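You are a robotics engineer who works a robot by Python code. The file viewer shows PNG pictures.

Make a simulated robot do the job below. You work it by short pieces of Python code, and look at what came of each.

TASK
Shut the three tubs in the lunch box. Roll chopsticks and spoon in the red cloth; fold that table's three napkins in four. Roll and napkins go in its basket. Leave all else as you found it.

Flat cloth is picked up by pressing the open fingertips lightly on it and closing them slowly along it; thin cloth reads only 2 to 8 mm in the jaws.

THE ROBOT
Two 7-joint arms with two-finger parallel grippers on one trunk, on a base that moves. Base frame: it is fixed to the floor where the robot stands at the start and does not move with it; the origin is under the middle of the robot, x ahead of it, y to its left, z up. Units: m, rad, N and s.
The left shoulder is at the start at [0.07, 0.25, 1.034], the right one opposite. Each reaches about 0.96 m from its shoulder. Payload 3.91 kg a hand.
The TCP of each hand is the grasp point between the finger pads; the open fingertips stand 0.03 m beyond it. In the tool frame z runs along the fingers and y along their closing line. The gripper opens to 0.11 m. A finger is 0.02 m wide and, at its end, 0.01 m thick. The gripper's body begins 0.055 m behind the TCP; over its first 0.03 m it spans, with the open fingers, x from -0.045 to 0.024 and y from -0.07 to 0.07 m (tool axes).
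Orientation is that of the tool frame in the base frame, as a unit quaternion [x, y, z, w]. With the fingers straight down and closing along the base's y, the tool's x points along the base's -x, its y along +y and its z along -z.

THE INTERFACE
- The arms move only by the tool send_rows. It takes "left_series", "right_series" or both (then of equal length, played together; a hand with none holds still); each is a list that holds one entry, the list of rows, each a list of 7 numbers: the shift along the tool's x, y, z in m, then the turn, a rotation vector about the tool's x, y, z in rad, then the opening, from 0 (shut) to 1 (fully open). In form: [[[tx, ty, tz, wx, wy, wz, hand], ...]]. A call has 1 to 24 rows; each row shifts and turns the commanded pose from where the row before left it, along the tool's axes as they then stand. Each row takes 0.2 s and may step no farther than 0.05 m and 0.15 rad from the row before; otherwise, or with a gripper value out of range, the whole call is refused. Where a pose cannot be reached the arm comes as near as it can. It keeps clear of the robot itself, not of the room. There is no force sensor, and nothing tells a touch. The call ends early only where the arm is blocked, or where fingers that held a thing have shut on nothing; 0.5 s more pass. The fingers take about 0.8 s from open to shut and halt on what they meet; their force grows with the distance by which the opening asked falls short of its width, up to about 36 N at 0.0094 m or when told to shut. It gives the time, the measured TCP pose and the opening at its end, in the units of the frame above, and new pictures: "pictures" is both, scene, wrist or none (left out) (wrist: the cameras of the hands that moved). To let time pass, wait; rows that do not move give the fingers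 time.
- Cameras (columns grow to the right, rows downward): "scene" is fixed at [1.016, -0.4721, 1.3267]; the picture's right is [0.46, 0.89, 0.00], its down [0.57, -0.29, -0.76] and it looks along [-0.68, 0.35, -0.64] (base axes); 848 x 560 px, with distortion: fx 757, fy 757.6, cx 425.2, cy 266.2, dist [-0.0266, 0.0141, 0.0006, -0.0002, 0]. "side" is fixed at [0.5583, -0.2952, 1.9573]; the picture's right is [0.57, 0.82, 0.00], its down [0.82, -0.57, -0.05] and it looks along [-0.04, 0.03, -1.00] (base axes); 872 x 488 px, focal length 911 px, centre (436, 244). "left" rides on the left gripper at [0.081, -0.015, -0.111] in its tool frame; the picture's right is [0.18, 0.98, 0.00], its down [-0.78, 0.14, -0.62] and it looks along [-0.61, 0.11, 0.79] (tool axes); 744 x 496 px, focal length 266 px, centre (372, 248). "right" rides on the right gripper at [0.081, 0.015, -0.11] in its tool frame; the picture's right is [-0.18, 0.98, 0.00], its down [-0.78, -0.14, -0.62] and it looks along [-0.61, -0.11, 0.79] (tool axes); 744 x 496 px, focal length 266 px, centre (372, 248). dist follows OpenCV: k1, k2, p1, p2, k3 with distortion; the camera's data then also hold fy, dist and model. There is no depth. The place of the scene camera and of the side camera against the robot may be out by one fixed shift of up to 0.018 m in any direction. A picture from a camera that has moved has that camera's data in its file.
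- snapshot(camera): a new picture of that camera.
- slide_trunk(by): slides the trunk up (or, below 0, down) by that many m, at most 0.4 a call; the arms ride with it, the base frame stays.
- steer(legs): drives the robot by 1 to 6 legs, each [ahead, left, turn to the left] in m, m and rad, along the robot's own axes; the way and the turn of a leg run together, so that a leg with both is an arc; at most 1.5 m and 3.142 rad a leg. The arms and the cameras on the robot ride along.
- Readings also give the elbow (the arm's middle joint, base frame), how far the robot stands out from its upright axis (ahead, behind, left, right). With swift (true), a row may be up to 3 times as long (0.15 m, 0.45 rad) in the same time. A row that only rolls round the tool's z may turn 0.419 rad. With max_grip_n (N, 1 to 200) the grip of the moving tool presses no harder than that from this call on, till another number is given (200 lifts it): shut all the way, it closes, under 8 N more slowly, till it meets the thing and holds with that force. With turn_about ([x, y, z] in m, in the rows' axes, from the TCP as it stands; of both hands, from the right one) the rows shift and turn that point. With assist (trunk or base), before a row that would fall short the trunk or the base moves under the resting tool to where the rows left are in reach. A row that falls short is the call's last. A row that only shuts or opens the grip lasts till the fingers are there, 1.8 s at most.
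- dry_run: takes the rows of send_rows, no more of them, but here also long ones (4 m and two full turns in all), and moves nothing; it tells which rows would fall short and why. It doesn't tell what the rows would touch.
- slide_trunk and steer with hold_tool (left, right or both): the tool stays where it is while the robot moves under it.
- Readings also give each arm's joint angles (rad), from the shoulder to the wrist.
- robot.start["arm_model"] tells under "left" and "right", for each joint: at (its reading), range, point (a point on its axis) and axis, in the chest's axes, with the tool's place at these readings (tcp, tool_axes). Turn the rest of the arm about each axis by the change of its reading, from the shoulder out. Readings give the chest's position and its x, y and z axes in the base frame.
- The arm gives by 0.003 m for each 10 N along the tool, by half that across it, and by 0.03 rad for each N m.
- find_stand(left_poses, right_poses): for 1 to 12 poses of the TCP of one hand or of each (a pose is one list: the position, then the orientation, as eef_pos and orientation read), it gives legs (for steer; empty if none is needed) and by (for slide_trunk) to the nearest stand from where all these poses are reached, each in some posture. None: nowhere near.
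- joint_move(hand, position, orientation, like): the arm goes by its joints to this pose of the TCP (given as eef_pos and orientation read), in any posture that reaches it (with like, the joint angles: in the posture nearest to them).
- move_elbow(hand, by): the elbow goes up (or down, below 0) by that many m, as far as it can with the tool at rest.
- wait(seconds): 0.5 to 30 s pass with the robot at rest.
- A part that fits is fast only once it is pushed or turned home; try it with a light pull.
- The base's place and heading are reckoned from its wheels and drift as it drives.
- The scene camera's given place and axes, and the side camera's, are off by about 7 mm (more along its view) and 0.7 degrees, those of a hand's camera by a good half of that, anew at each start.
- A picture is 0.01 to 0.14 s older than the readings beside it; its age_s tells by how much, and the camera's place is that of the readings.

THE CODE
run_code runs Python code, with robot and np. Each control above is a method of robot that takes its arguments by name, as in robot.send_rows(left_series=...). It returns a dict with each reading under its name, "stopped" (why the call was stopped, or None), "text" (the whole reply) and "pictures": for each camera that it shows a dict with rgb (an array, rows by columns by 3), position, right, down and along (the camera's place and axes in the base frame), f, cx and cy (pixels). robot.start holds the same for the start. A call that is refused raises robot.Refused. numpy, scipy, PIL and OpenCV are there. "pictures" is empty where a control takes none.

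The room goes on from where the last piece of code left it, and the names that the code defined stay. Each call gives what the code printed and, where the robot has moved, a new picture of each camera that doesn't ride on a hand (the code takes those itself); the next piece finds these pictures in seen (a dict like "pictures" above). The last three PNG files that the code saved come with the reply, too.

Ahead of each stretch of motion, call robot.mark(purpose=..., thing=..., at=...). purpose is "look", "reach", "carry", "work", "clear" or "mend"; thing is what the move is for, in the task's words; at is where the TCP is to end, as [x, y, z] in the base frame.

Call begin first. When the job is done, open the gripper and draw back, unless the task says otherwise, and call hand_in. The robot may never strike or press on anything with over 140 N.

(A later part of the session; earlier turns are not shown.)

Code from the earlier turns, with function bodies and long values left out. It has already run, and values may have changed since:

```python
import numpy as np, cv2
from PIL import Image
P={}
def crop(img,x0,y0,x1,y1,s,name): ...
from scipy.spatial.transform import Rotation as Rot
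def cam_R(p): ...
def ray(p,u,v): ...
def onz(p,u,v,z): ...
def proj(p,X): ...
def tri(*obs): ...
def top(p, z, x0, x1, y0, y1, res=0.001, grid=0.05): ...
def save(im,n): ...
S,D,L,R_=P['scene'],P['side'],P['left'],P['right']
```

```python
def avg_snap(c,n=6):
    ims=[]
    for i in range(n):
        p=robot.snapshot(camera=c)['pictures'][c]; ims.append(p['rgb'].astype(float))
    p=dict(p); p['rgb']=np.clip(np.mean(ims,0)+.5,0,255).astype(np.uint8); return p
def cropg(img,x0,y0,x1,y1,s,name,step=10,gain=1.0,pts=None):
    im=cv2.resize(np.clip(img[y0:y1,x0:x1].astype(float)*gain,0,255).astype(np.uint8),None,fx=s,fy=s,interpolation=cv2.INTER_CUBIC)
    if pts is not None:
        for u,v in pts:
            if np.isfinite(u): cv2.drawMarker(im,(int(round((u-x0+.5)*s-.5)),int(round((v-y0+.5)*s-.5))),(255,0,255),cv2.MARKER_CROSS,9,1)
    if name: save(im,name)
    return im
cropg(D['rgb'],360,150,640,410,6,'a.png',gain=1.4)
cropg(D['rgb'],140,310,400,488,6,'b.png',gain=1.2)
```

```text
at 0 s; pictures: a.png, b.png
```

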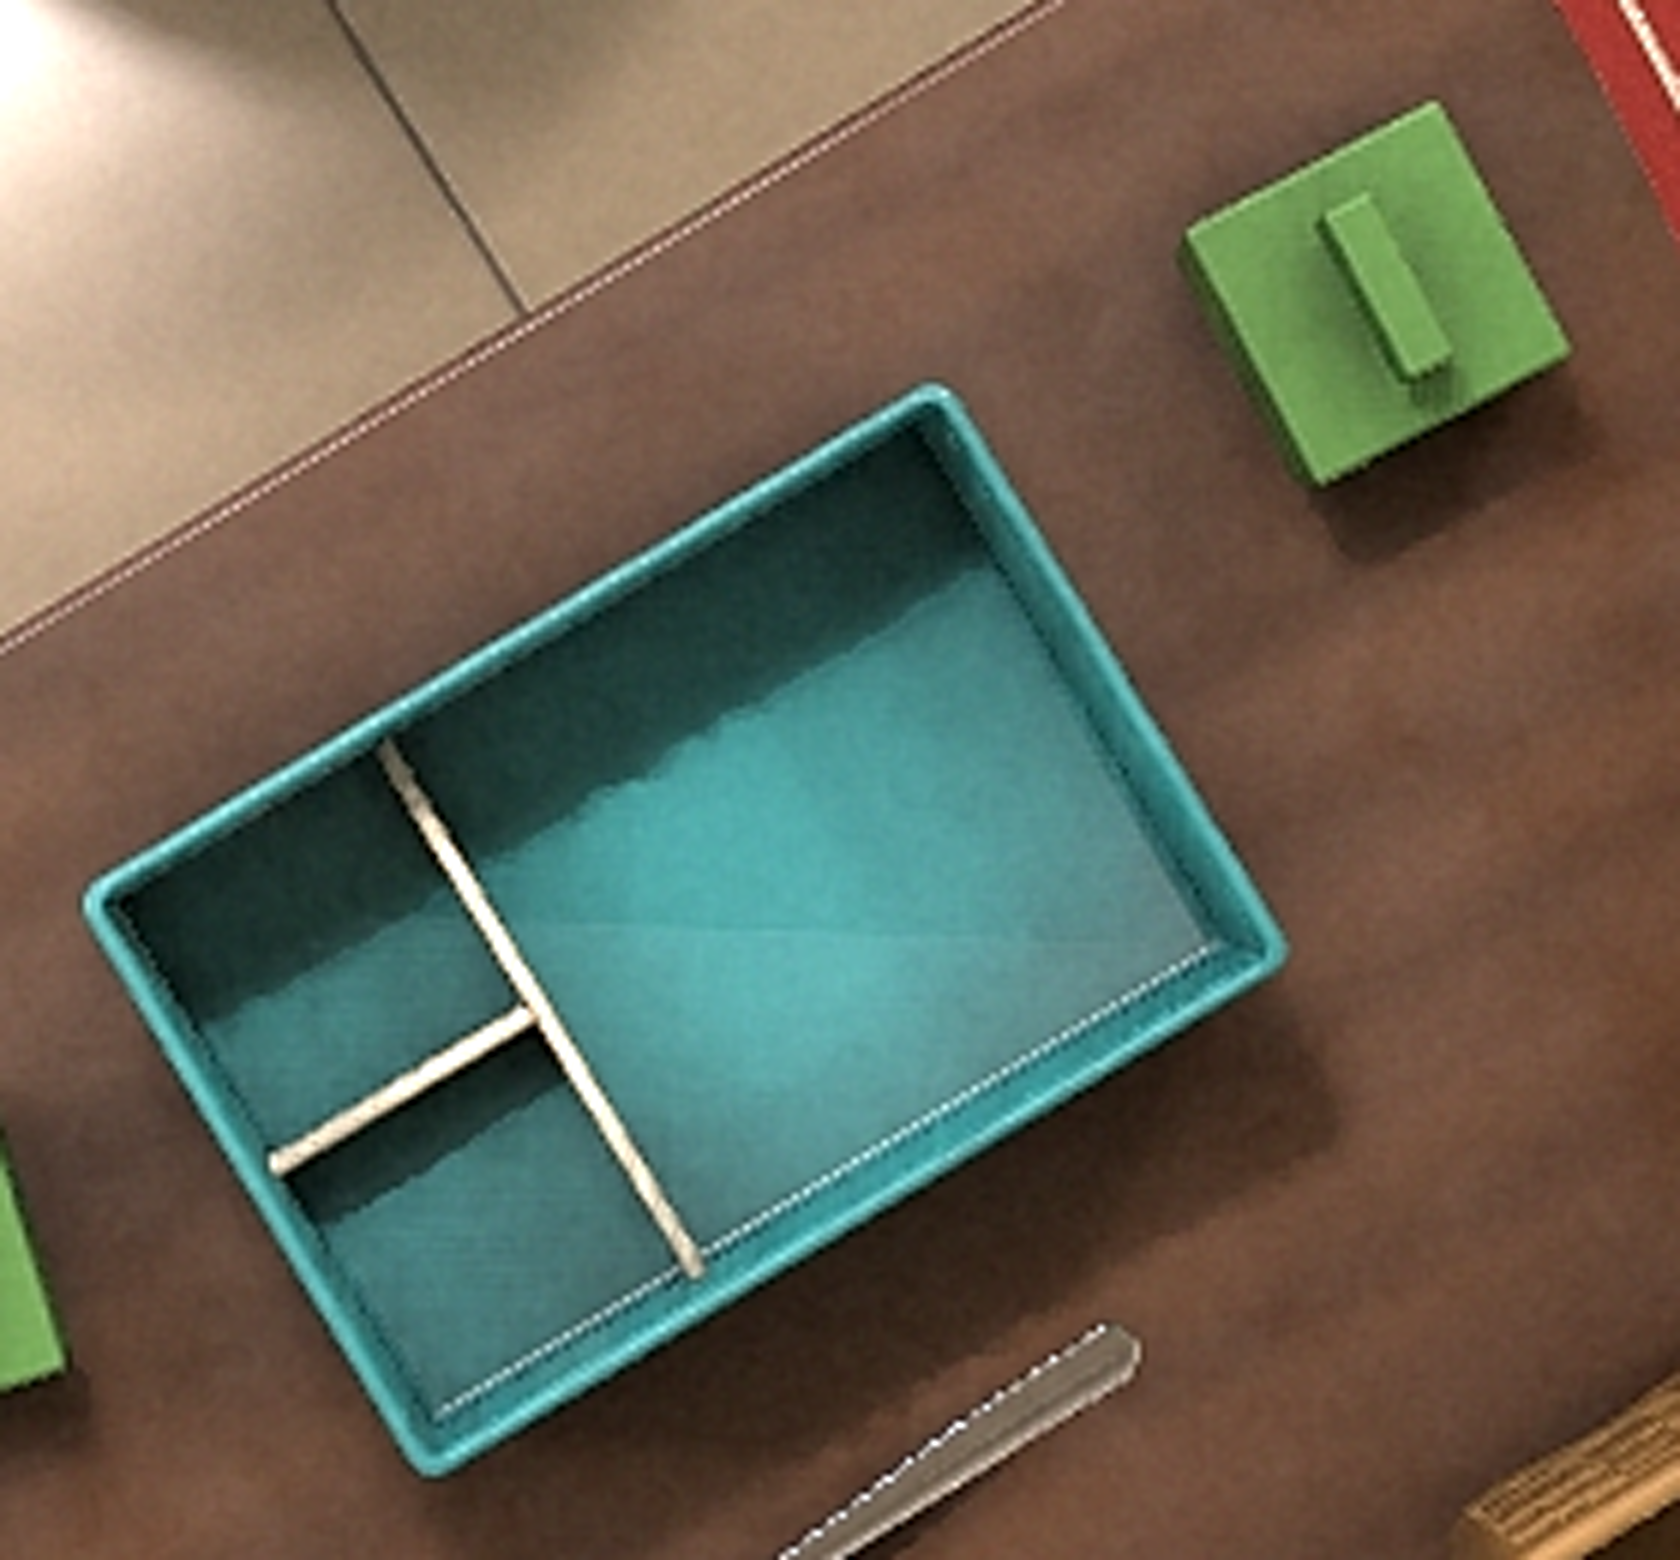

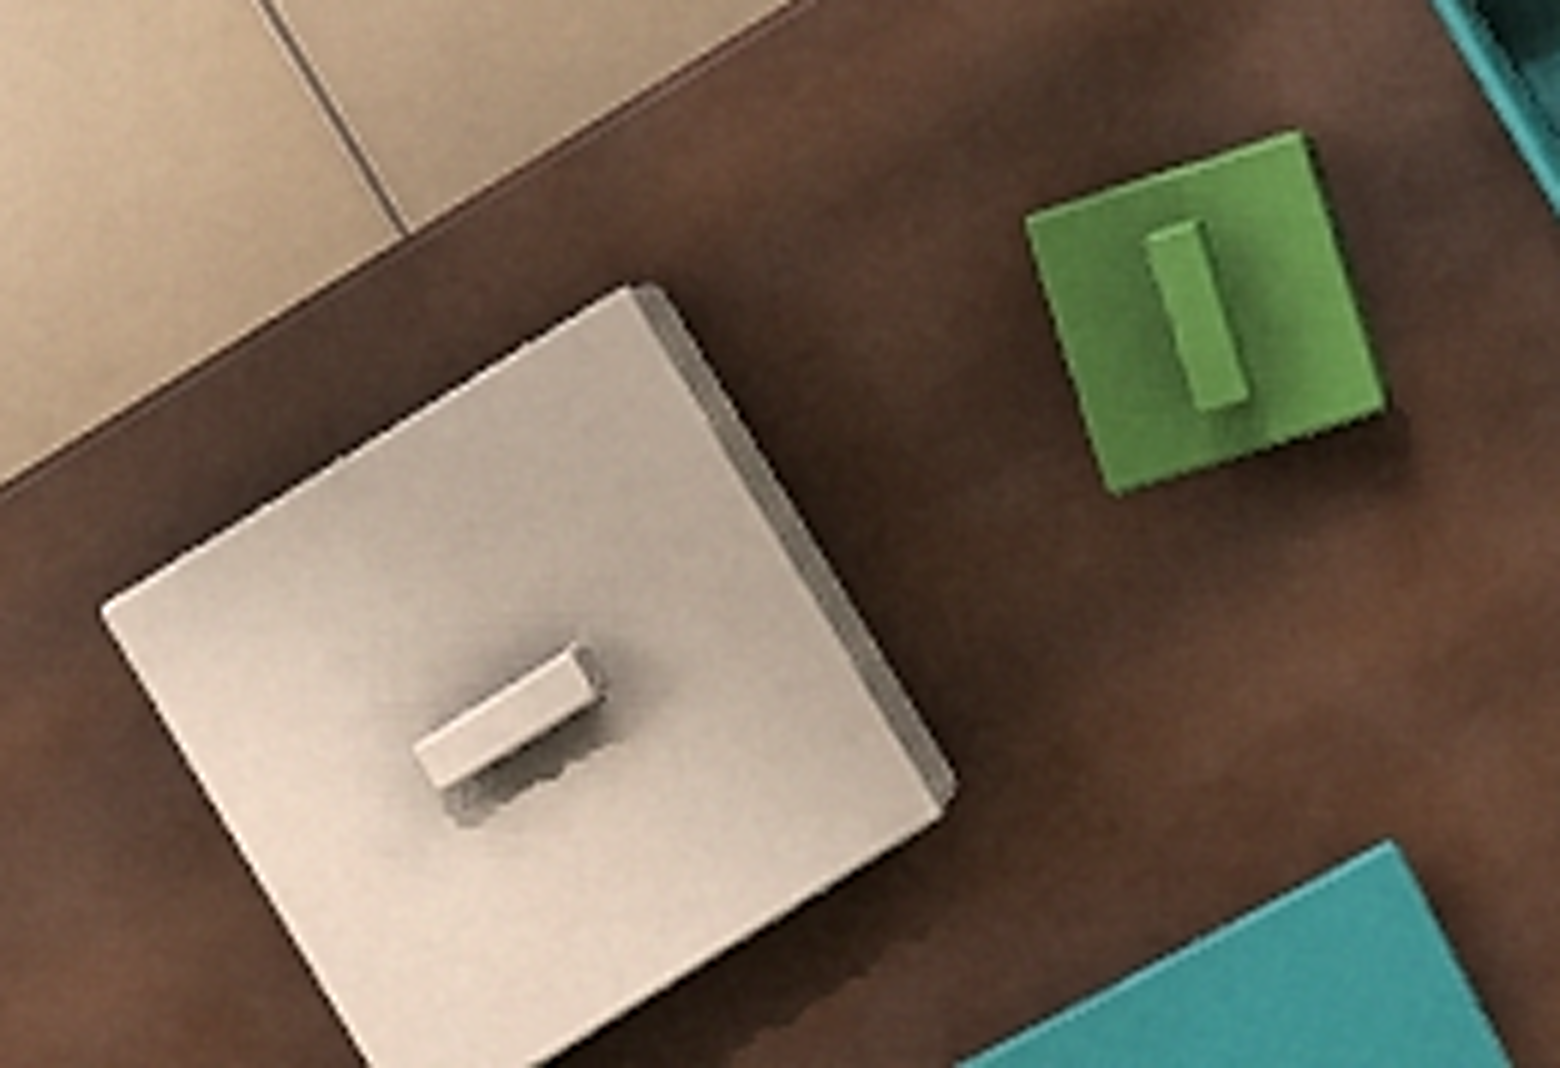

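```python
def pose_of(r,h):
    return np.array(r[h+'_eef_pos'],float), Rot.from_quat(r[h+'_orientation']).as_matrix()
st=robot.start
def tips(r,h):
    p,R=pose_of(r,h); o=r[h+'_opening']/2
    return np.array([p+R@np.array([x,s*(o+t),0.03]) for s in(-1,1) for x in(-.01,.01) for t in (0,0.01)])
a=cropg(S['rgb'],30,130,250,250,6,None,pts=proj(S,tips(st,'right'))-.5)
b=cropg(S['rgb'],610,150,830,270,6,None,pts=proj(S,tips(st,'left'))-.5)
save(np.vstack([a,b]),'a.png')
a=cropg(L['rgb'],220,160,520,270,5,None,pts=proj(L,tips(st,'left'))-.5,gain=1.4)
b=cropg(R_['rgb'],230,160,530,270,5,None,pts=proj(R_,tips(st,'right'))-.5,gain=1.2)
save(np.vstack([a,b]),'b.png')
```

```text
at 0 s; pictures: a.png, b.png
```

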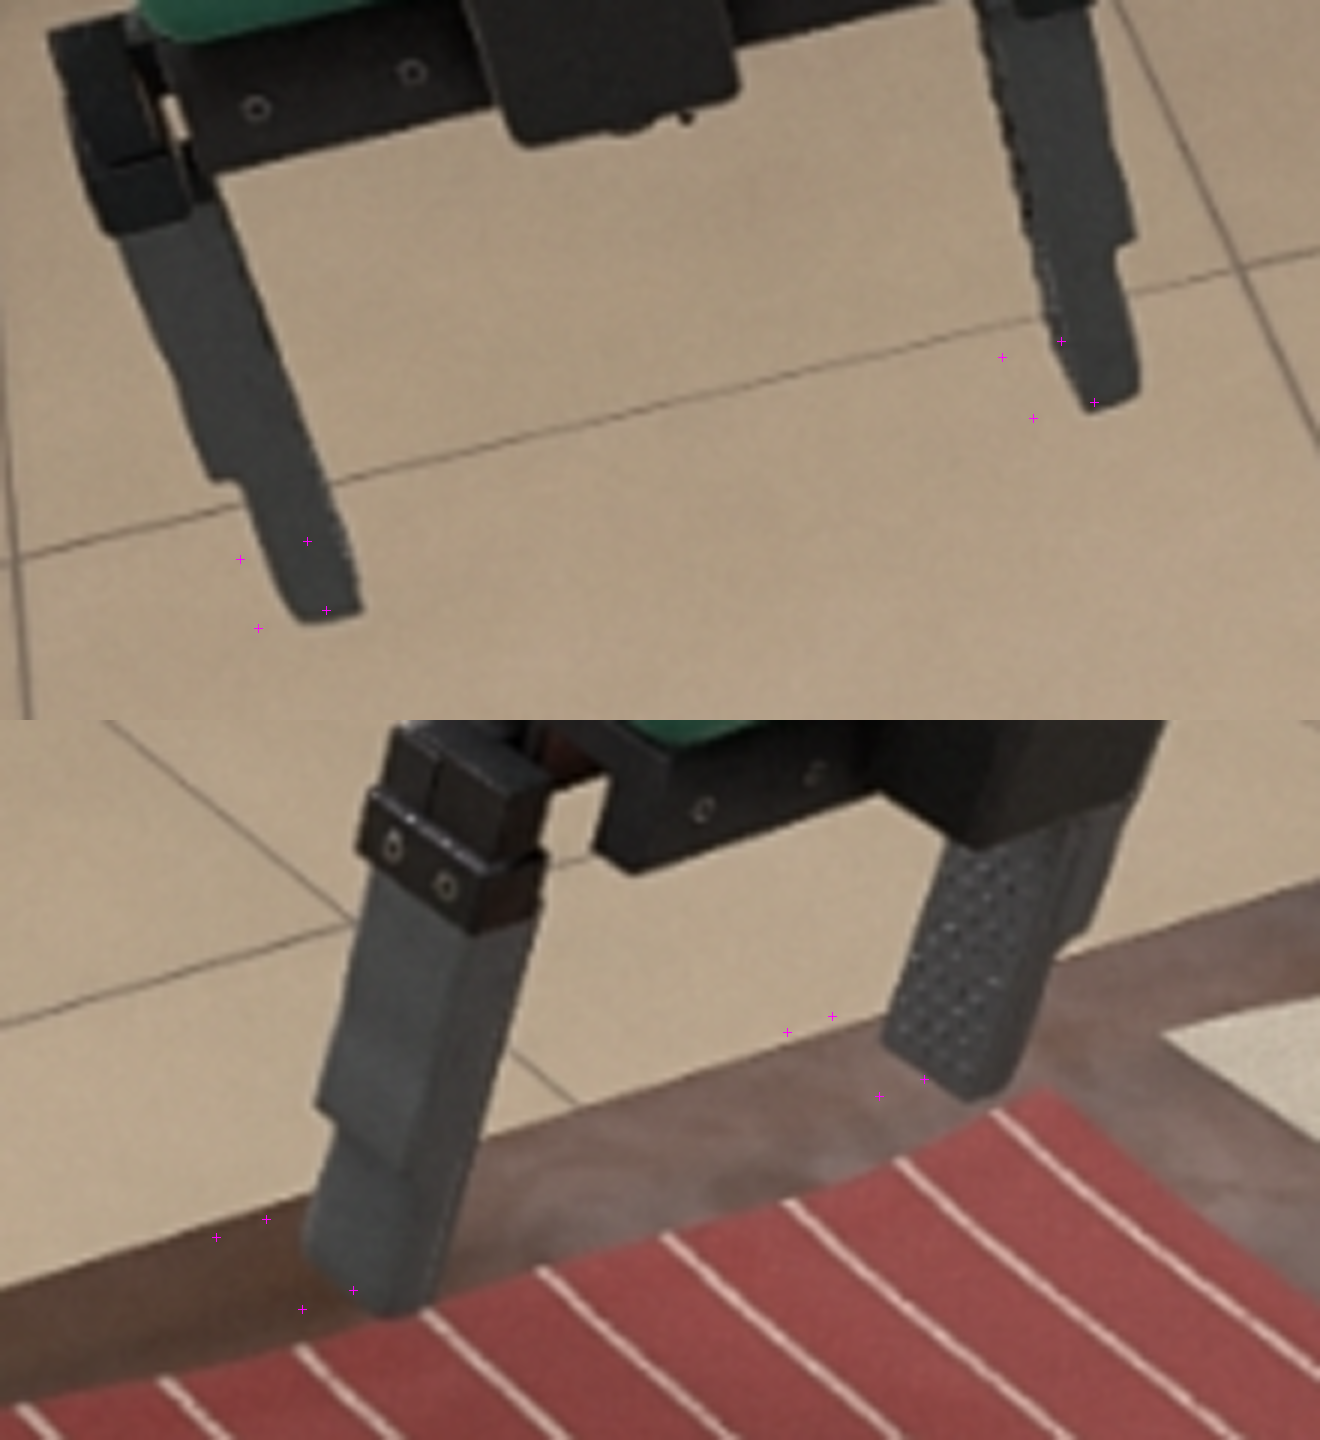

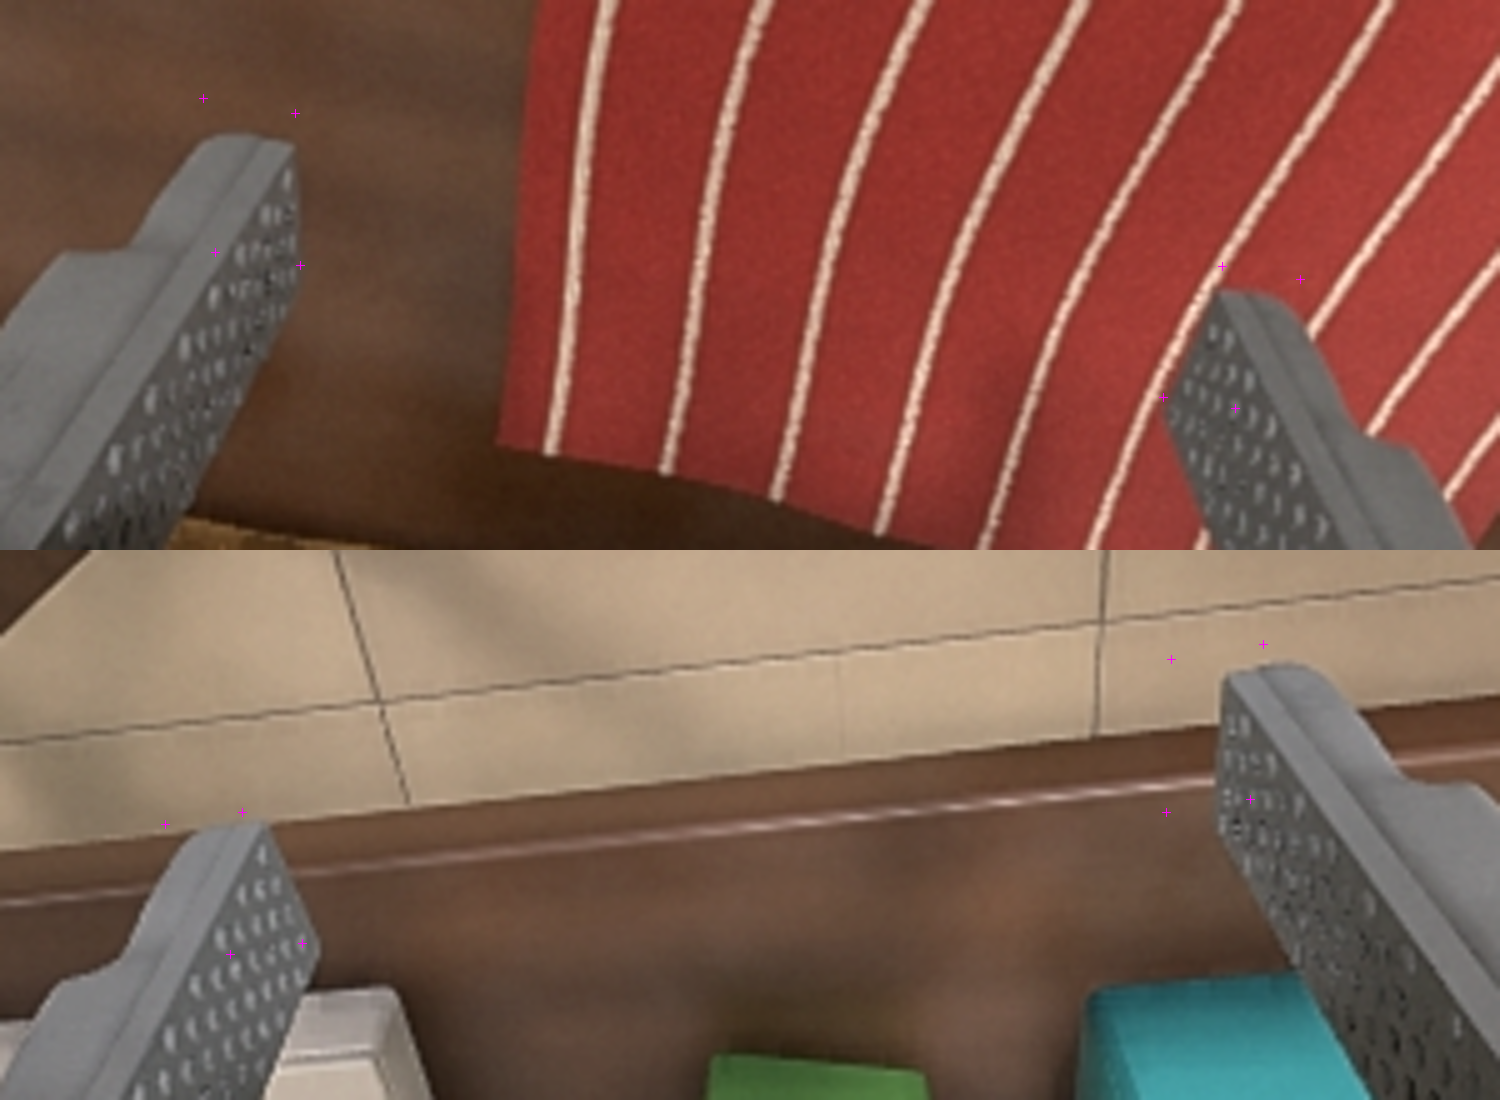

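```python
from scipy.optimize import least_squares
def mkview(p,kind,r=None):
    v=dict(p=p,kind=kind)
    if kind in('left','right'):
        v['tp'],v['tR']=pose_of(r,kind); v['open']=r[kind+'_opening']
    return v
def corr(p,kind,c):
    # c: 6-vector in camera axes (shift, rotvec)
    R=cam_R(p); q=dict(p); q['position']=np.array(p['position'])+R.T@c[:3]
    R2=Rot.from_rotvec(c[3:6]).as_matrix().T@R
    q['right'],q['down'],q['along']=R2; return q
V={'S':mkview(S,'scene'),'D':mkview(D,'side'),'L0':mkview(L,'left',st),'R0':mkview(R_,'right',st)}
OBS=[]
def ob(name,view,X,Y,x0=0,y0=0,s=1,sig=0.6): OBS.append((name,view,x0+X/s,y0+Y/s,sig))
# side
for n,(X,Y) in dict(A1=(1186,232),A2=(1436,100),A3=(1573,350),A4=(1322,484),Ah1=(1326,214),Ah2=(1368,193),Ah3=(1452,355),Ah4=(1409,377),dv1=(385,745),dv2=(535,1013),dv3=(273,1167),bx1=(95,903),bx2=(935,392),bx3=(1277,953),bx4=(430,1466)).items(): ob(n,'D',X,Y,360,150,6)
for n,(X,Y) in dict(B1=(1025,215),B2=(1300,128),B3=(1386,406),B4=(1112,494),Bh1=(1146,235),Bh2=(1196,220),Bh3=(1248,398),Bh4=(1200,412),G1=(100,608),G2=(627,286),G3=(941,817),Gh1=(412,747),Gh2=(570,651),Gh3=(597,693),Gh4=(439,790)).items(): ob(n,'D',X,Y,140,310,6)
for n,(X,Y) in dict(B1=(725,625),B2=(1001,589),B3=(1005,805),B4=(707,851),Bh1=(826,603),Bh2=(876,598),Bh3=(869,737),Bh4=(819,743),G2=(340,638),G3=(402,1124),Gh2=(108,879),Gh3=(115,915),bx1=(1146,374),bx4=(1334,832),dv1=(1440,395),dv2=(1533,592)).items(): ob(n,'S',X,Y,0,250,4)
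for n,(X,Y) in dict(A1=(533,346),A2=(737,289),A3=(857,435),A4=(642,494),Ah1=(644,302),Ah2=(683,292),Ah3=(754,388),Ah4=(718,398),bx2=(317,330),bx3=(603,712),c1=(781,266),c2=(1392,935),c3=(1504,46),n1=(1580,10)).items(): ob(n,'S',X,Y,408,200,4)
for n,(X,Y) in dict(c1=(1219,264),c2=(1416,597),c3=(1562,63)).items(): ob(n,'D',X,Y,0,0,2)
for n,(X,Y) in dict(c2=(639,496),c3=(1329,172),n1=(1405,182),A2=(593,42),A3=(577,231),A4=(414,181),Ah1=(465,43),Ah2=(500,51),Ah3=(499,187),Ah4=(466,178),bx3=(244,359)).items(): ob(n,'L0',X,Y,0,0,2,0.8)
for n,(X,Y) in dict(B1=(739,548),B2=(837,560),bx2=(1303,537),A1=(1381,478),A4=(1322,562)).items(): ob(n,'R0',X,Y,0,0,2,1.5)
# fingertip observations: (view, hand, reading, x, side, u, v)
TIP=[('L0','left',st,.01,-1,220+294/5,160+146/5),('L0','left',st,-.01,-1,220+300/5,160+280/5),('L0','left',st,.01,1,220+1217/5,160+290/5),('L0','left',st,-.01,1,220+1163/5,160+410/5),
('R0','right',st,.01,-1,230+263/5,160+270/5),('R0','right',st,-.01,-1,230+320/5,160+400/5),('R0','right',st,.01,1,230+1225/5,160+125/5),('R0','right',st,-.01,1,230+1217/5,160+275/5),
('S','right',st,-.01,-1,30+363/6,130+612/6),('S','right',st,-.01,1,30+1088/6,130+412/6),('S','right',st,.01,1,30+1056/6,130+350/6),
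('S','left',st,-.01,1,610+972/6,150+380/6),('S','left',st,.01,1,610+882/6,150+320/6),('S','left',st,-.01,-1,610+425/6,150+585/6)]
SAMEZ=[['A1','A2','A3','A4','B1','B2','B3','B4'],['Ah1','Ah2','Ah3','Ah4','Bh1','Bh2','Bh3','Bh4'],['G1','G2','G3'],['Gh1','Gh2','Gh3','Gh4'],['bx1','bx2','bx3','bx4'],['dv1','dv2','dv3'],['c1','c2','c3','n1']]
KINDS=['scene','side','left','right']
def BA(verbose=True):
    global CC,PT,VC,HO
    names=sorted({o[0] for o in OBS}); hv=[k for k in V if V[k]['kind'] in('left','right')]
    X0=[]
    for n in names:
        o=[(V[a[1]]['p'],a[2],a[3]) for a in OBS if a[0]==n]
        X0.append(tri(*o)[0] if len(o)>1 else onz(*o[0],0.79))
    x0=np.concatenate([np.zeros(24+3+6+6*len(hv)),np.ravel(X0)])
    def un(x):
        cc={k:x[6*i:6*i+6] for i,k in enumerate(KINDS)}; sh=x[24:27]; ho={'left':x[27:30],'right':x[30:33]}
        vo={k:x[33+6*i:39+6*i] for i,k in enumerate(hv)}
        pt={n:x[33+6*len(hv)+3*i:36+6*len(hv)+3*i] for i,n in enumerate(names)}
        vc={}
        for k,v in V.items():
            q=corr(v['p'],v['kind'],cc[v['kind']])
            if k in vo:
                q=corr(q,None,vo[k]); q['position']=q['position']+ho[v['kind']]
            else: q['position']=q['position']+sh
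            vc[k]=q
        return cc,sh,ho,vo,pt,vc
    def f(x):
        cc,sh,ho,vo,pt,vc=un(x); r=[]
        for k in V:
            oo=[o for o in OBS if o[1]==k]
            if oo: r.append(((proj(vc[k],[pt[o[0]] for o in oo])-np.array([o[2:4] for o in oo]))/np.array([[o[4]] for o in oo])).ravel())
        for k,h,rd,xx,s,u,v in TIP:
            p,R=pose_of(rd,h); X=p+R@np.array([xx*0.95,s*rd[h+'_opening']/2,0.0295])
            if V[k]['kind']==h: r.append((proj(corr(V[k]['p'],h,cc[h]),X)[0]-[u,v])/1.0)
            else: r.append((proj(vc[k],X+ho[h])[0]-[u,v])/1.5)
        for g in SAMEZ:
            z=np.array([pt[n][2] for n in g if n in pt]); r.append((z-z.mean())/0.0005)
        for k in KINDS:
            s=1 if k in('scene','side') else .55
            r.append(cc[k]/(s*np.array([.005,.005,.008,.008,.008,.008])))
        r.append(sh/.009); r.append(ho['left']/.002); r.append(ho['right']/.002)
        for k in hv: r.append(vo[k]/np.array([.001]*3+[.003]*3))
        return np.concatenate(r)
    sol=least_squares(f,x0,loss='soft_l1',f_scale=2,x_scale=0.005)
    CC,sh,HO,vo,PT,VC=un(sol.x); CC['shift']=sh
    if verbose:
        print('cost',sol.cost); print(CC,HO)
        for o in OBS:
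            e=proj(VC[o[1]],PT[o[0]])[0]-o[2:4]
            if np.linalg.norm(e)>1.5: print('res',o[:2],e)
BA()
for n in PT: print(n,PT[n])
```

```text
cost 27.70382487155024
{'scene': array([-0.    , -0.0031,  0.0072, -0.0043, -0.0076,  0.0012]), 'side': array([-0.0008,  0.0033,  0.0019, -0.0016, -0.0028, -0.0027]), 'left': array([ 0.0003, -0.002 , -0.0014,  0.0004, -0.0008,  0.0018]), 'right': array([-0.0043, -0.0015,  0.0045,  0.0006,  0.0022, -0.0041]), 'shift': array([-0.0045, -0.0022, -0.0009])} {'left': array([ 0.0001, -0.0014, -0.0009]), 'right': array([0.0001, 0.0015, 0.0009])}
res ('B1', 'R0') [1.4457 0.5428]
res ('A1', 'R0') [1.5604 3.4739]
A1 [ 0.5343 -0.1009  0.7961]
A2 [ 0.5408 -0.0406  0.7965]
A3 [ 0.6011 -0.0471  0.7966]
A4 [ 0.5942 -0.108   0.797 ]
Ah1 [ 0.548  -0.0772  0.8119]
Ah2 [ 0.5486 -0.0666  0.8118]
Ah3 [ 0.5874 -0.0714  0.8117]
Ah4 [ 0.5864 -0.0821  0.8119]
B1 [ 0.5223 -0.4729  0.7964]
B2 [ 0.5403 -0.4148  0.7965]
B3 [ 0.5979 -0.4317  0.7968]
B4 [ 0.5808 -0.4901  0.7967]
Bh1 [ 0.5404 -0.4518  0.8118]
Bh2 [ 0.5438 -0.4416  0.8117]
Bh3 [ 0.5801 -0.453   0.8119]
Bh4 [ 0.5769 -0.4627  0.8119]
G1 [ 0.4808 -0.6792  0.7968]
G2 [ 0.4875 -0.5503  0.7967]
G3 [ 0.6165 -0.5569  0.7969]
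Gh1 [ 0.5421 -0.6367  0.8114]
Gh2 [ 0.5444 -0.5988  0.8113]
Gh3 [ 0.5544 -0.5984  0.8114]
Gh4 [ 0.5527 -0.6369  0.8114]
bx1 [ 0.522  -0.3705  0.8271]
bx2 [ 0.5331 -0.1673  0.8271]
bx3 [ 0.6678 -0.175   0.8269]
bx4 [ 0.6562 -0.3782  0.827 ]
c1 [0.5102 0.0035 0.7641]
c2 [ 0.7626 -0.016   0.7641]
c3 [0.5279 0.2683 0.7642]
dv1 [ 0.528  -0.3031  0.7934]
dv2 [ 0.5931 -0.3084  0.7934]
dv3 [ 0.5885 -0.3727  0.7934]
n1 [0.5251 0.3048 0.7642]
at 0 s; pictures: none, as the robot has not moved
```

```python
def fix(p,kind):
    q=corr(p,kind,CC[kind])
    q['position']=q['position']+(HO[kind] if kind in HO else CC['shift'])
    return q
def snap(c,n=1):
    return fix(avg_snap(c,n),c)
Da=snap('side',8); Sa=snap('scene',8)
def topr(p,z,c,yaw,hx,hy,res=0.00025,gain=1.0):
    # picture centred on c, up = local +x, left = local +y
    a=np.arange(hx,-hx,-res)-res/2; b=np.arange(hy,-hy,-res)-res/2
    A,B=np.meshgrid(a,b,indexing='ij'); cs,sn=np.cos(yaw),np.sin(yaw)
    uv=proj(p,np.stack([(c[0]+cs*A-sn*B).ravel(),(c[1]+sn*A+cs*B).ravel(),np.full(A.size,z)],1))-.5
    uv=np.nan_to_num(uv,nan=-10).astype(np.float32)
    im=cv2.remap(p['rgb'],uv[:,0].reshape(A.shape),uv[:,1].reshape(A.shape),cv2.INTER_CUBIC)
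    return np.clip(im*float(gain),0,255).astype(np.uint8)
bc=np.mean([PT['bx%d'%i] for i in (1,2,3,4)],0)
d=PT['bx2']-PT['bx1']+PT['bx3']-PT['bx4']; byaw=np.arctan2(d[1],d[0])-np.pi/2
d=PT['bx4']-PT['bx1']+PT['bx3']-PT['bx2']; print(bc,np.degrees(byaw),np.degrees(np.arctan2(d[1],d[0])))
save(topr(Da,0.827,bc,byaw,0.09,0.125,0.0002,1.4),'a.png')
save(topr(Sa,0.827,bc,byaw,0.09,0.125,0.0002,1.4),'b.png')
save(topr(Da,0.7934,bc,byaw,0.09,0.125,0.0002,1.4),'c.png')
```

```text
[ 0.5948 -0.2728  0.827 ] -3.196886627296621 -3.2795429864987935
at 0 s; pictures: a.png, b.png, c.png
```

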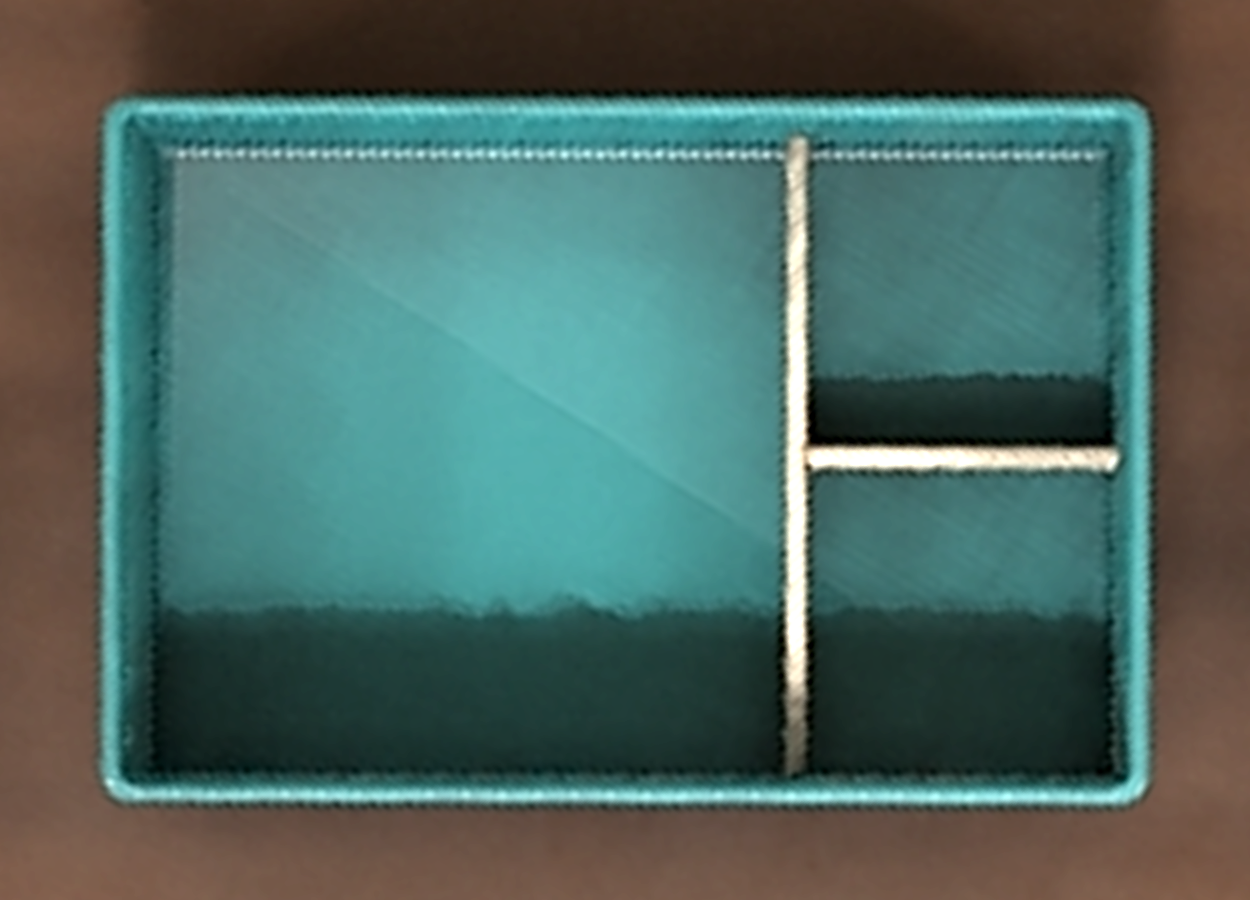

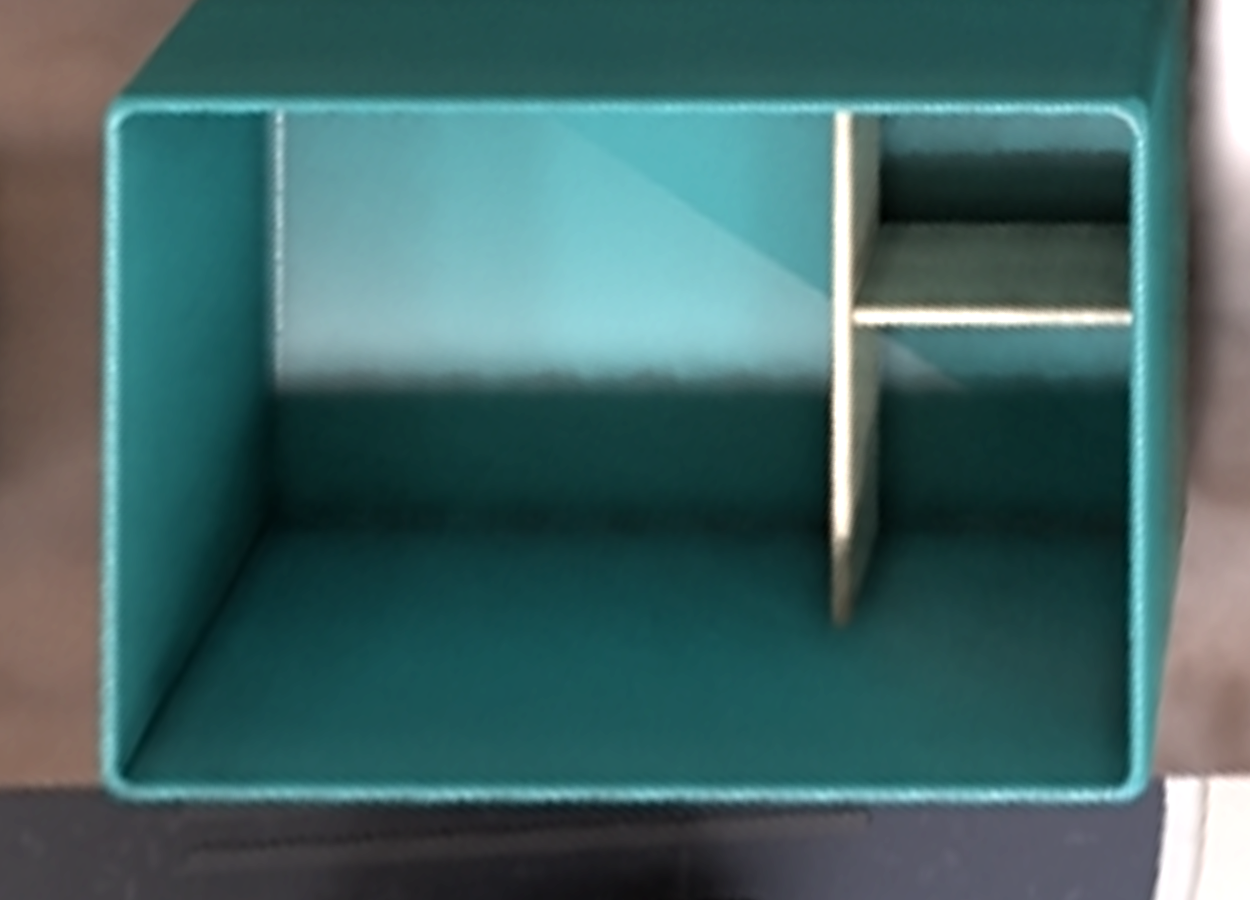

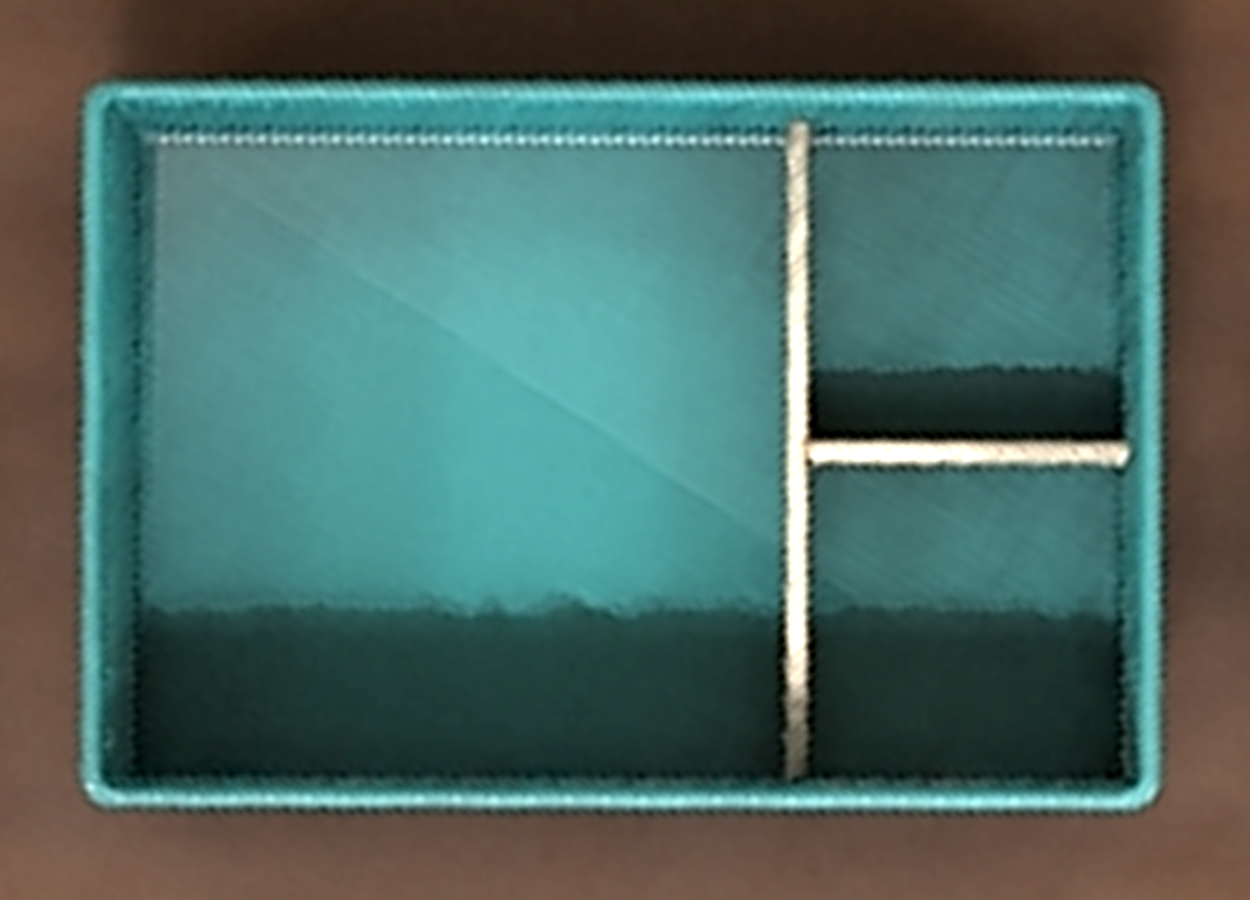

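```python
from scipy.spatial.transform import Slerp
CUR=dict(robot.start)
def upd(r):
    for k,v in r.items():
        if k not in('pictures',): CUR[k]=v
    return r
def Rd(yaw_deg,tilt=None):
    R=Rot.from_euler('z',yaw_deg,degrees=True).as_matrix()@np.diag([-1.,1,-1])
    if tilt is not None: R=Rot.from_rotvec(np.radians(tilt)).as_matrix()@R
    return R
GR={'left':1.0,'right':1.0}
def pose(h): return pose_of(CUR,h)
def seg(p0,R0,g0,p1,R1,g1,v=0.04,w=0.13,n=None,ease=False):
    ang=np.linalg.norm(Rot.from_matrix(R0.T@R1).as_rotvec())
    if n is None: n=max(1,int(np.ceil(max(np.linalg.norm(p1-p0)/v,ang/w)-1e-9)))
    rv=Rot.from_matrix(R0.T@R1).as_rotvec(); out=[]
    for i in range(1,n+1):
        t=i/n
        out.append((p0+(p1-p0)*t,R0@Rot.from_rotvec(rv*t).as_matrix(),g0+(g1-g0)*t))
    return out
def path(h,wps,start=None):
    # wps: dicts p,R,g(opening in m),v,n
    p,R=pose(h) if start is None else start[:2]; g=GR[h]*0.11 if start is None else start[2]; out=[]
    for w in wps:
        p1=np.array(w.get('p',p),float); R1=w.get('R',R); g1=w.get('g',g)
        out+=seg(p,R,g,p1,R1,g1,w.get('v',0.04),w.get('w',0.13),w.get('n')); p,R,g=p1,R1,g1
    return out
def smooth(h,pts,k=1):
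    # round the corners of a pose list, ends kept
    P_=np.array([pose(h)[0]]+[q[0] for q in pts])
    for _ in range(k): P_[1:-1]=0.25*P_[:-2]+0.5*P_[1:-1]+0.25*P_[2:]
    return [(P_[i+1],q[1],q[2]) for i,q in enumerate(pts)]
def rows_of(h,pts,start=None):
    p,R=pose(h) if start is None else start; rows=[]
    for p1,R1,g in pts:
        rows.append([float(a) for a in list(R.T@(p1-p))+list(Rot.from_matrix(R.T@R1).as_rotvec())+[min(1,max(0,g/0.11))]]); p,R=p1,R1
    return rows
LAST={}
def play(left=None,right=None,dry=False,quiet=False,**kw):
    T={h:list(t) for h,t in(('left',left),('right',right)) if t}
    n=max(len(t) for t in T.values())
    for h in T: T[h]+=[T[h][-1]]*(n-len(T[h]))
    if dry:
        a={h+'_series':[rows_of(h,T[h])] for h in T}
        if n>24:
            idx=np.unique(np.linspace(0,n-1,24).round().astype(int)); a={h+'_series':[rows_of(h,[T[h][i] for i in idx])] for h in T}
        r=robot.dry_run(**a); print(r['text']); return r
    nc=int(np.ceil(n/24)); m=int(np.ceil(n/nc))
    for i in range(0,n,m):
        a={h+'_series':[rows_of(h,T[h][i:i+m])] for h in T}
        r=upd(robot.send_rows(**a,**kw))
        for h in T: GR[h]=a[h+'_series'][0][-1][6]; LAST[h]=T[h][min(n,i+m)-1]
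        if r['stopped']: print('STOPPED',r['stopped'],r['text']); break
    if not quiet:
        for h in T:
            p,R=pose(h); print(h,'at',p,'err mm',(p-T[h][-1][0])*1000,'rot',np.degrees(Rot.from_matrix(R@T[h][-1][1].T).as_rotvec()).round(2),'open',CUR[h+'_opening'],'q',CUR[h+'_joint angles'],'t',CUR['clock'])
    return r
def mark(purpose,thing,at): robot.mark(purpose=purpose,thing=thing,at=[float(a) for a in at])
def cen(ns): return np.mean([PT[n] for n in ns],0)
tB=cen(['B1','B2','B3','B4']); tA=cen(['A1','A2','A3','A4']); tG=cen(['G1','G3']); print(tA,tB,tG,cen(['Ah1','Ah2','Ah3','Ah4']),cen(['Bh1','Bh2','Bh3','Bh4']),cen(['Gh1','Gh2','Gh3','Gh4']))
goal=np.array([tB[0],tB[1],0.885])-[0,HO['right'][1],0]
pts=smooth('right',path('right',[dict(p=[goal[0]-0.02,goal[1],0.915],R=Rd(-16.8),g=0.045),dict(p=goal,v=0.02)]))
play(right=pts,dry=True)
mark('reach','small tub',[goal[0],goal[1],0.83])
play(right=pts)
def hand(h,name=None,n=3,s=2,gain=1.0):
    raw=avg_snap(h,n); 
    if name: V[name]=mkview(raw,h,CUR)
    return fix(raw,h)
R1=hand('right','R1')
cropg(R1['rgb'],0,0,744,380,2.4,'a.png',pts=proj(R1,[PT[n] for n in PT])-.5)
```

```text
[ 0.5676 -0.0741  0.7966] [ 0.5603 -0.4524  0.7966] [ 0.5487 -0.6181  0.7968] [ 0.5676 -0.0743  0.8118] [ 0.5603 -0.4523  0.8118] [ 0.5484 -0.6177  0.8114]
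every row is in reach
right at [ 0.5588 -0.4531  0.8863] err mm [-1.5164  0.7864  1.3   ] rot [ 0.24  0.08 -0.22] open 0.0448 q [-0.661, 2.182, 0.415, 1.74, -1.131, 1.185, -2.438] t 2.7
at 3 s; pictures: scene, side, a.png
```

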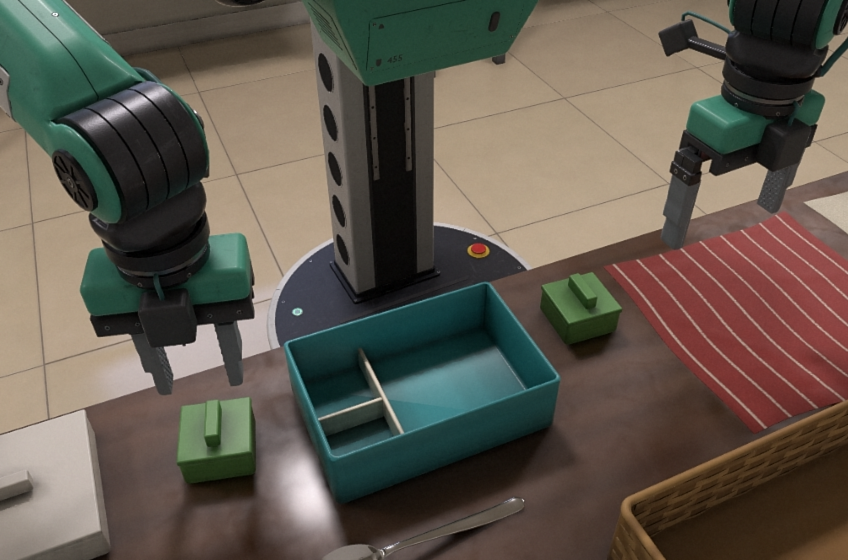

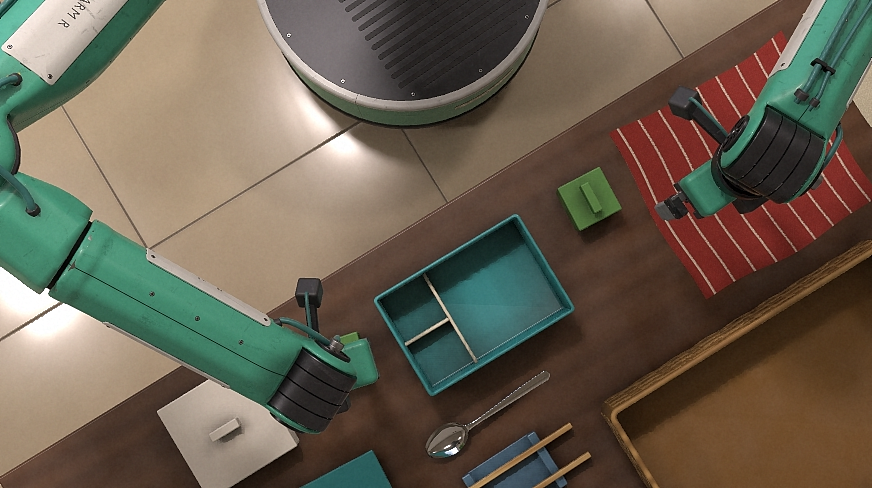

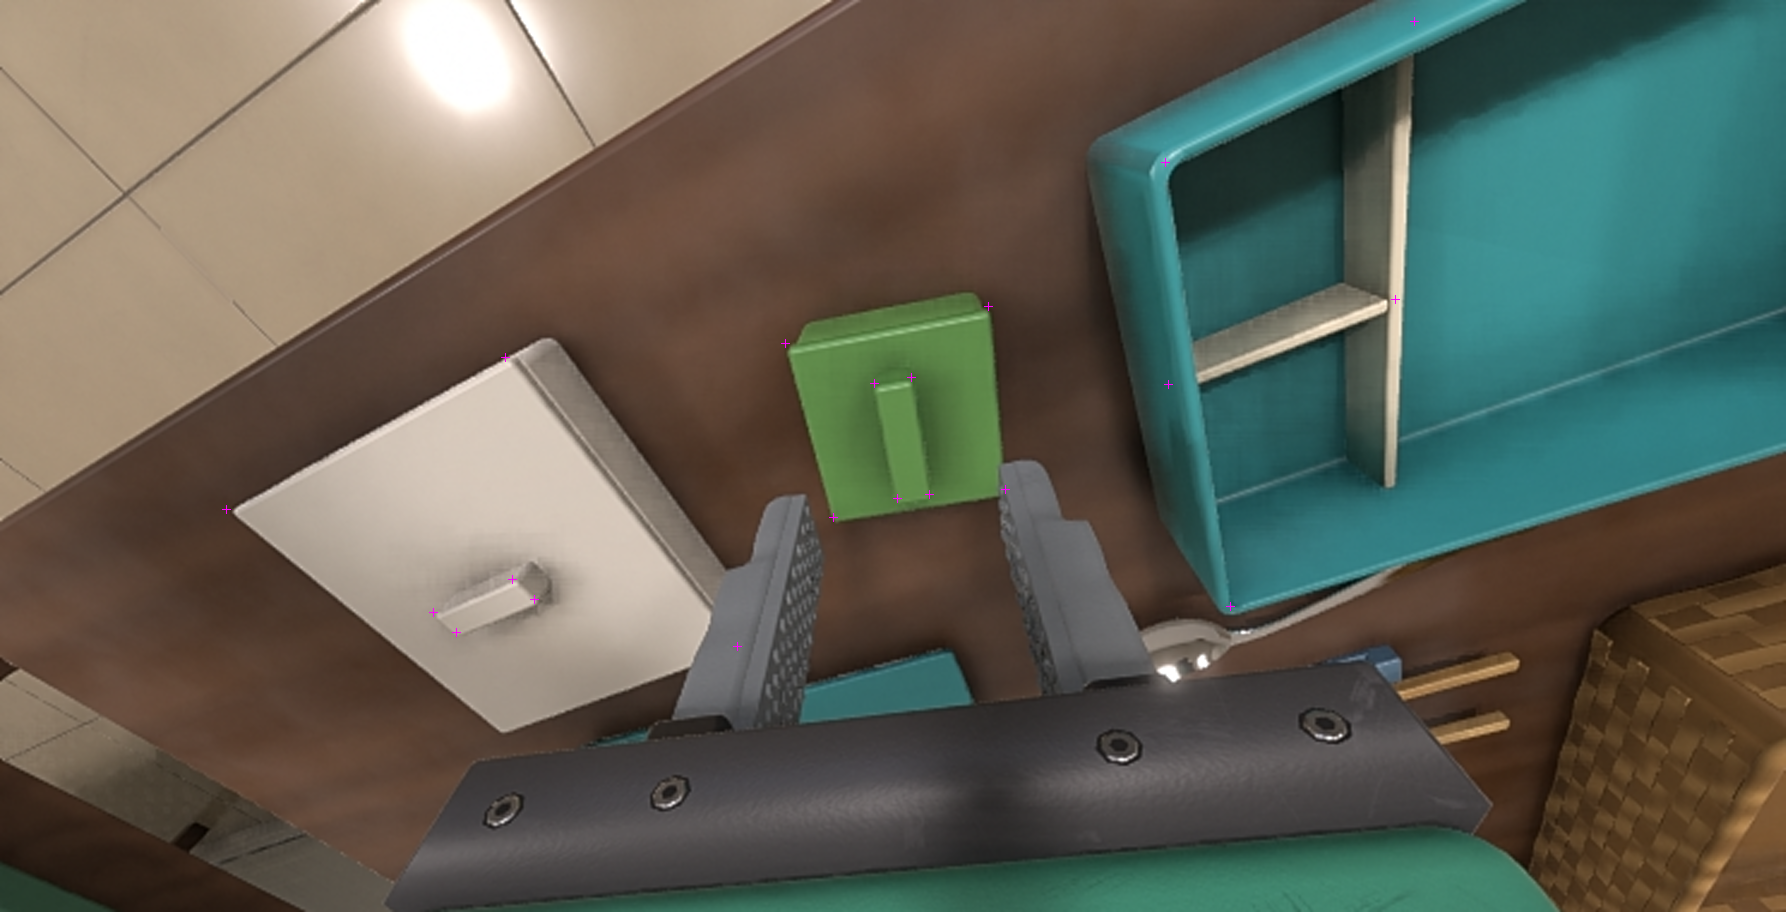

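```python
for n,(X,Y) in dict(B1=(788,349),B2=(990,312),B4=(833,521),Bh1=(876,387),Bh2=(911,381),Bh3=(928,499),Bh4=(894,503),G1=(231,511),G2=(511,360),Gh1=(436,615),Gh2=(516,581),Gh3=(537,602),Gh4=(457,635),bx1=(1162,167),bx4=(1228,608),dv2=(1394,302)).items(): ob(n,'R1',X,Y,0,0,2.4,0.7)
r1=dict(CUR)
TIP+=[('R1','right',r1,.01,-1,806/2.4,495/2.4),('R1','right',r1,.01,1,1000/2.4,464/2.4),('R1','right',r1,-.01,-1,824/2.4,568/2.4),('R1','right',r1,-.01,1,1002/2.4,540/2.4)]
BA()
tB=cen(['B1','B2','B3','B4']); tA=cen(['A1','A2','A3','A4']); tG=cen(['G1','G3']); bc=cen(['bx1','bx2','bx3','bx4']); print(tA,tB,tG,bc,PT['c1'])
S1=snap('scene',3)
cropg(S1['rgb'],100,300,300,490,5,'a.png',pts=proj(S1,tips(CUR,'right')+HO['right'])-.5)
print(VC['R1']['position']-R1['position'])
```

```text
cost 42.15286897670016
{'scene': array([ 0.0002, -0.0029,  0.0072, -0.004 , -0.0061,  0.0008]), 'side': array([-0.0014,  0.0033,  0.0017, -0.0015, -0.0011, -0.0029]), 'left': array([ 0.0002, -0.002 , -0.0014,  0.0004, -0.0003,  0.0023]), 'right': array([-0.004 , -0.0016,  0.0049,  0.0018,  0.001 , -0.0046]), 'shift': array([-0.0051, -0.0035, -0.0011])} {'left': array([ 0.0002, -0.0015, -0.0009]), 'right': array([0.    , 0.0017, 0.001 ])}
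res ('B1', 'R0') [1.4537 0.8939]
res ('A1', 'R0') [1.7075 3.6532]
[ 0.5677 -0.0741  0.7964] [ 0.5606 -0.4524  0.7965] [ 0.5487 -0.6181  0.7963] [ 0.5946 -0.2729  0.8265] [0.5102 0.0036 0.764 ]
[-0.0004  0.0007  0.0001]
at 3 s; pictures: a.png
```

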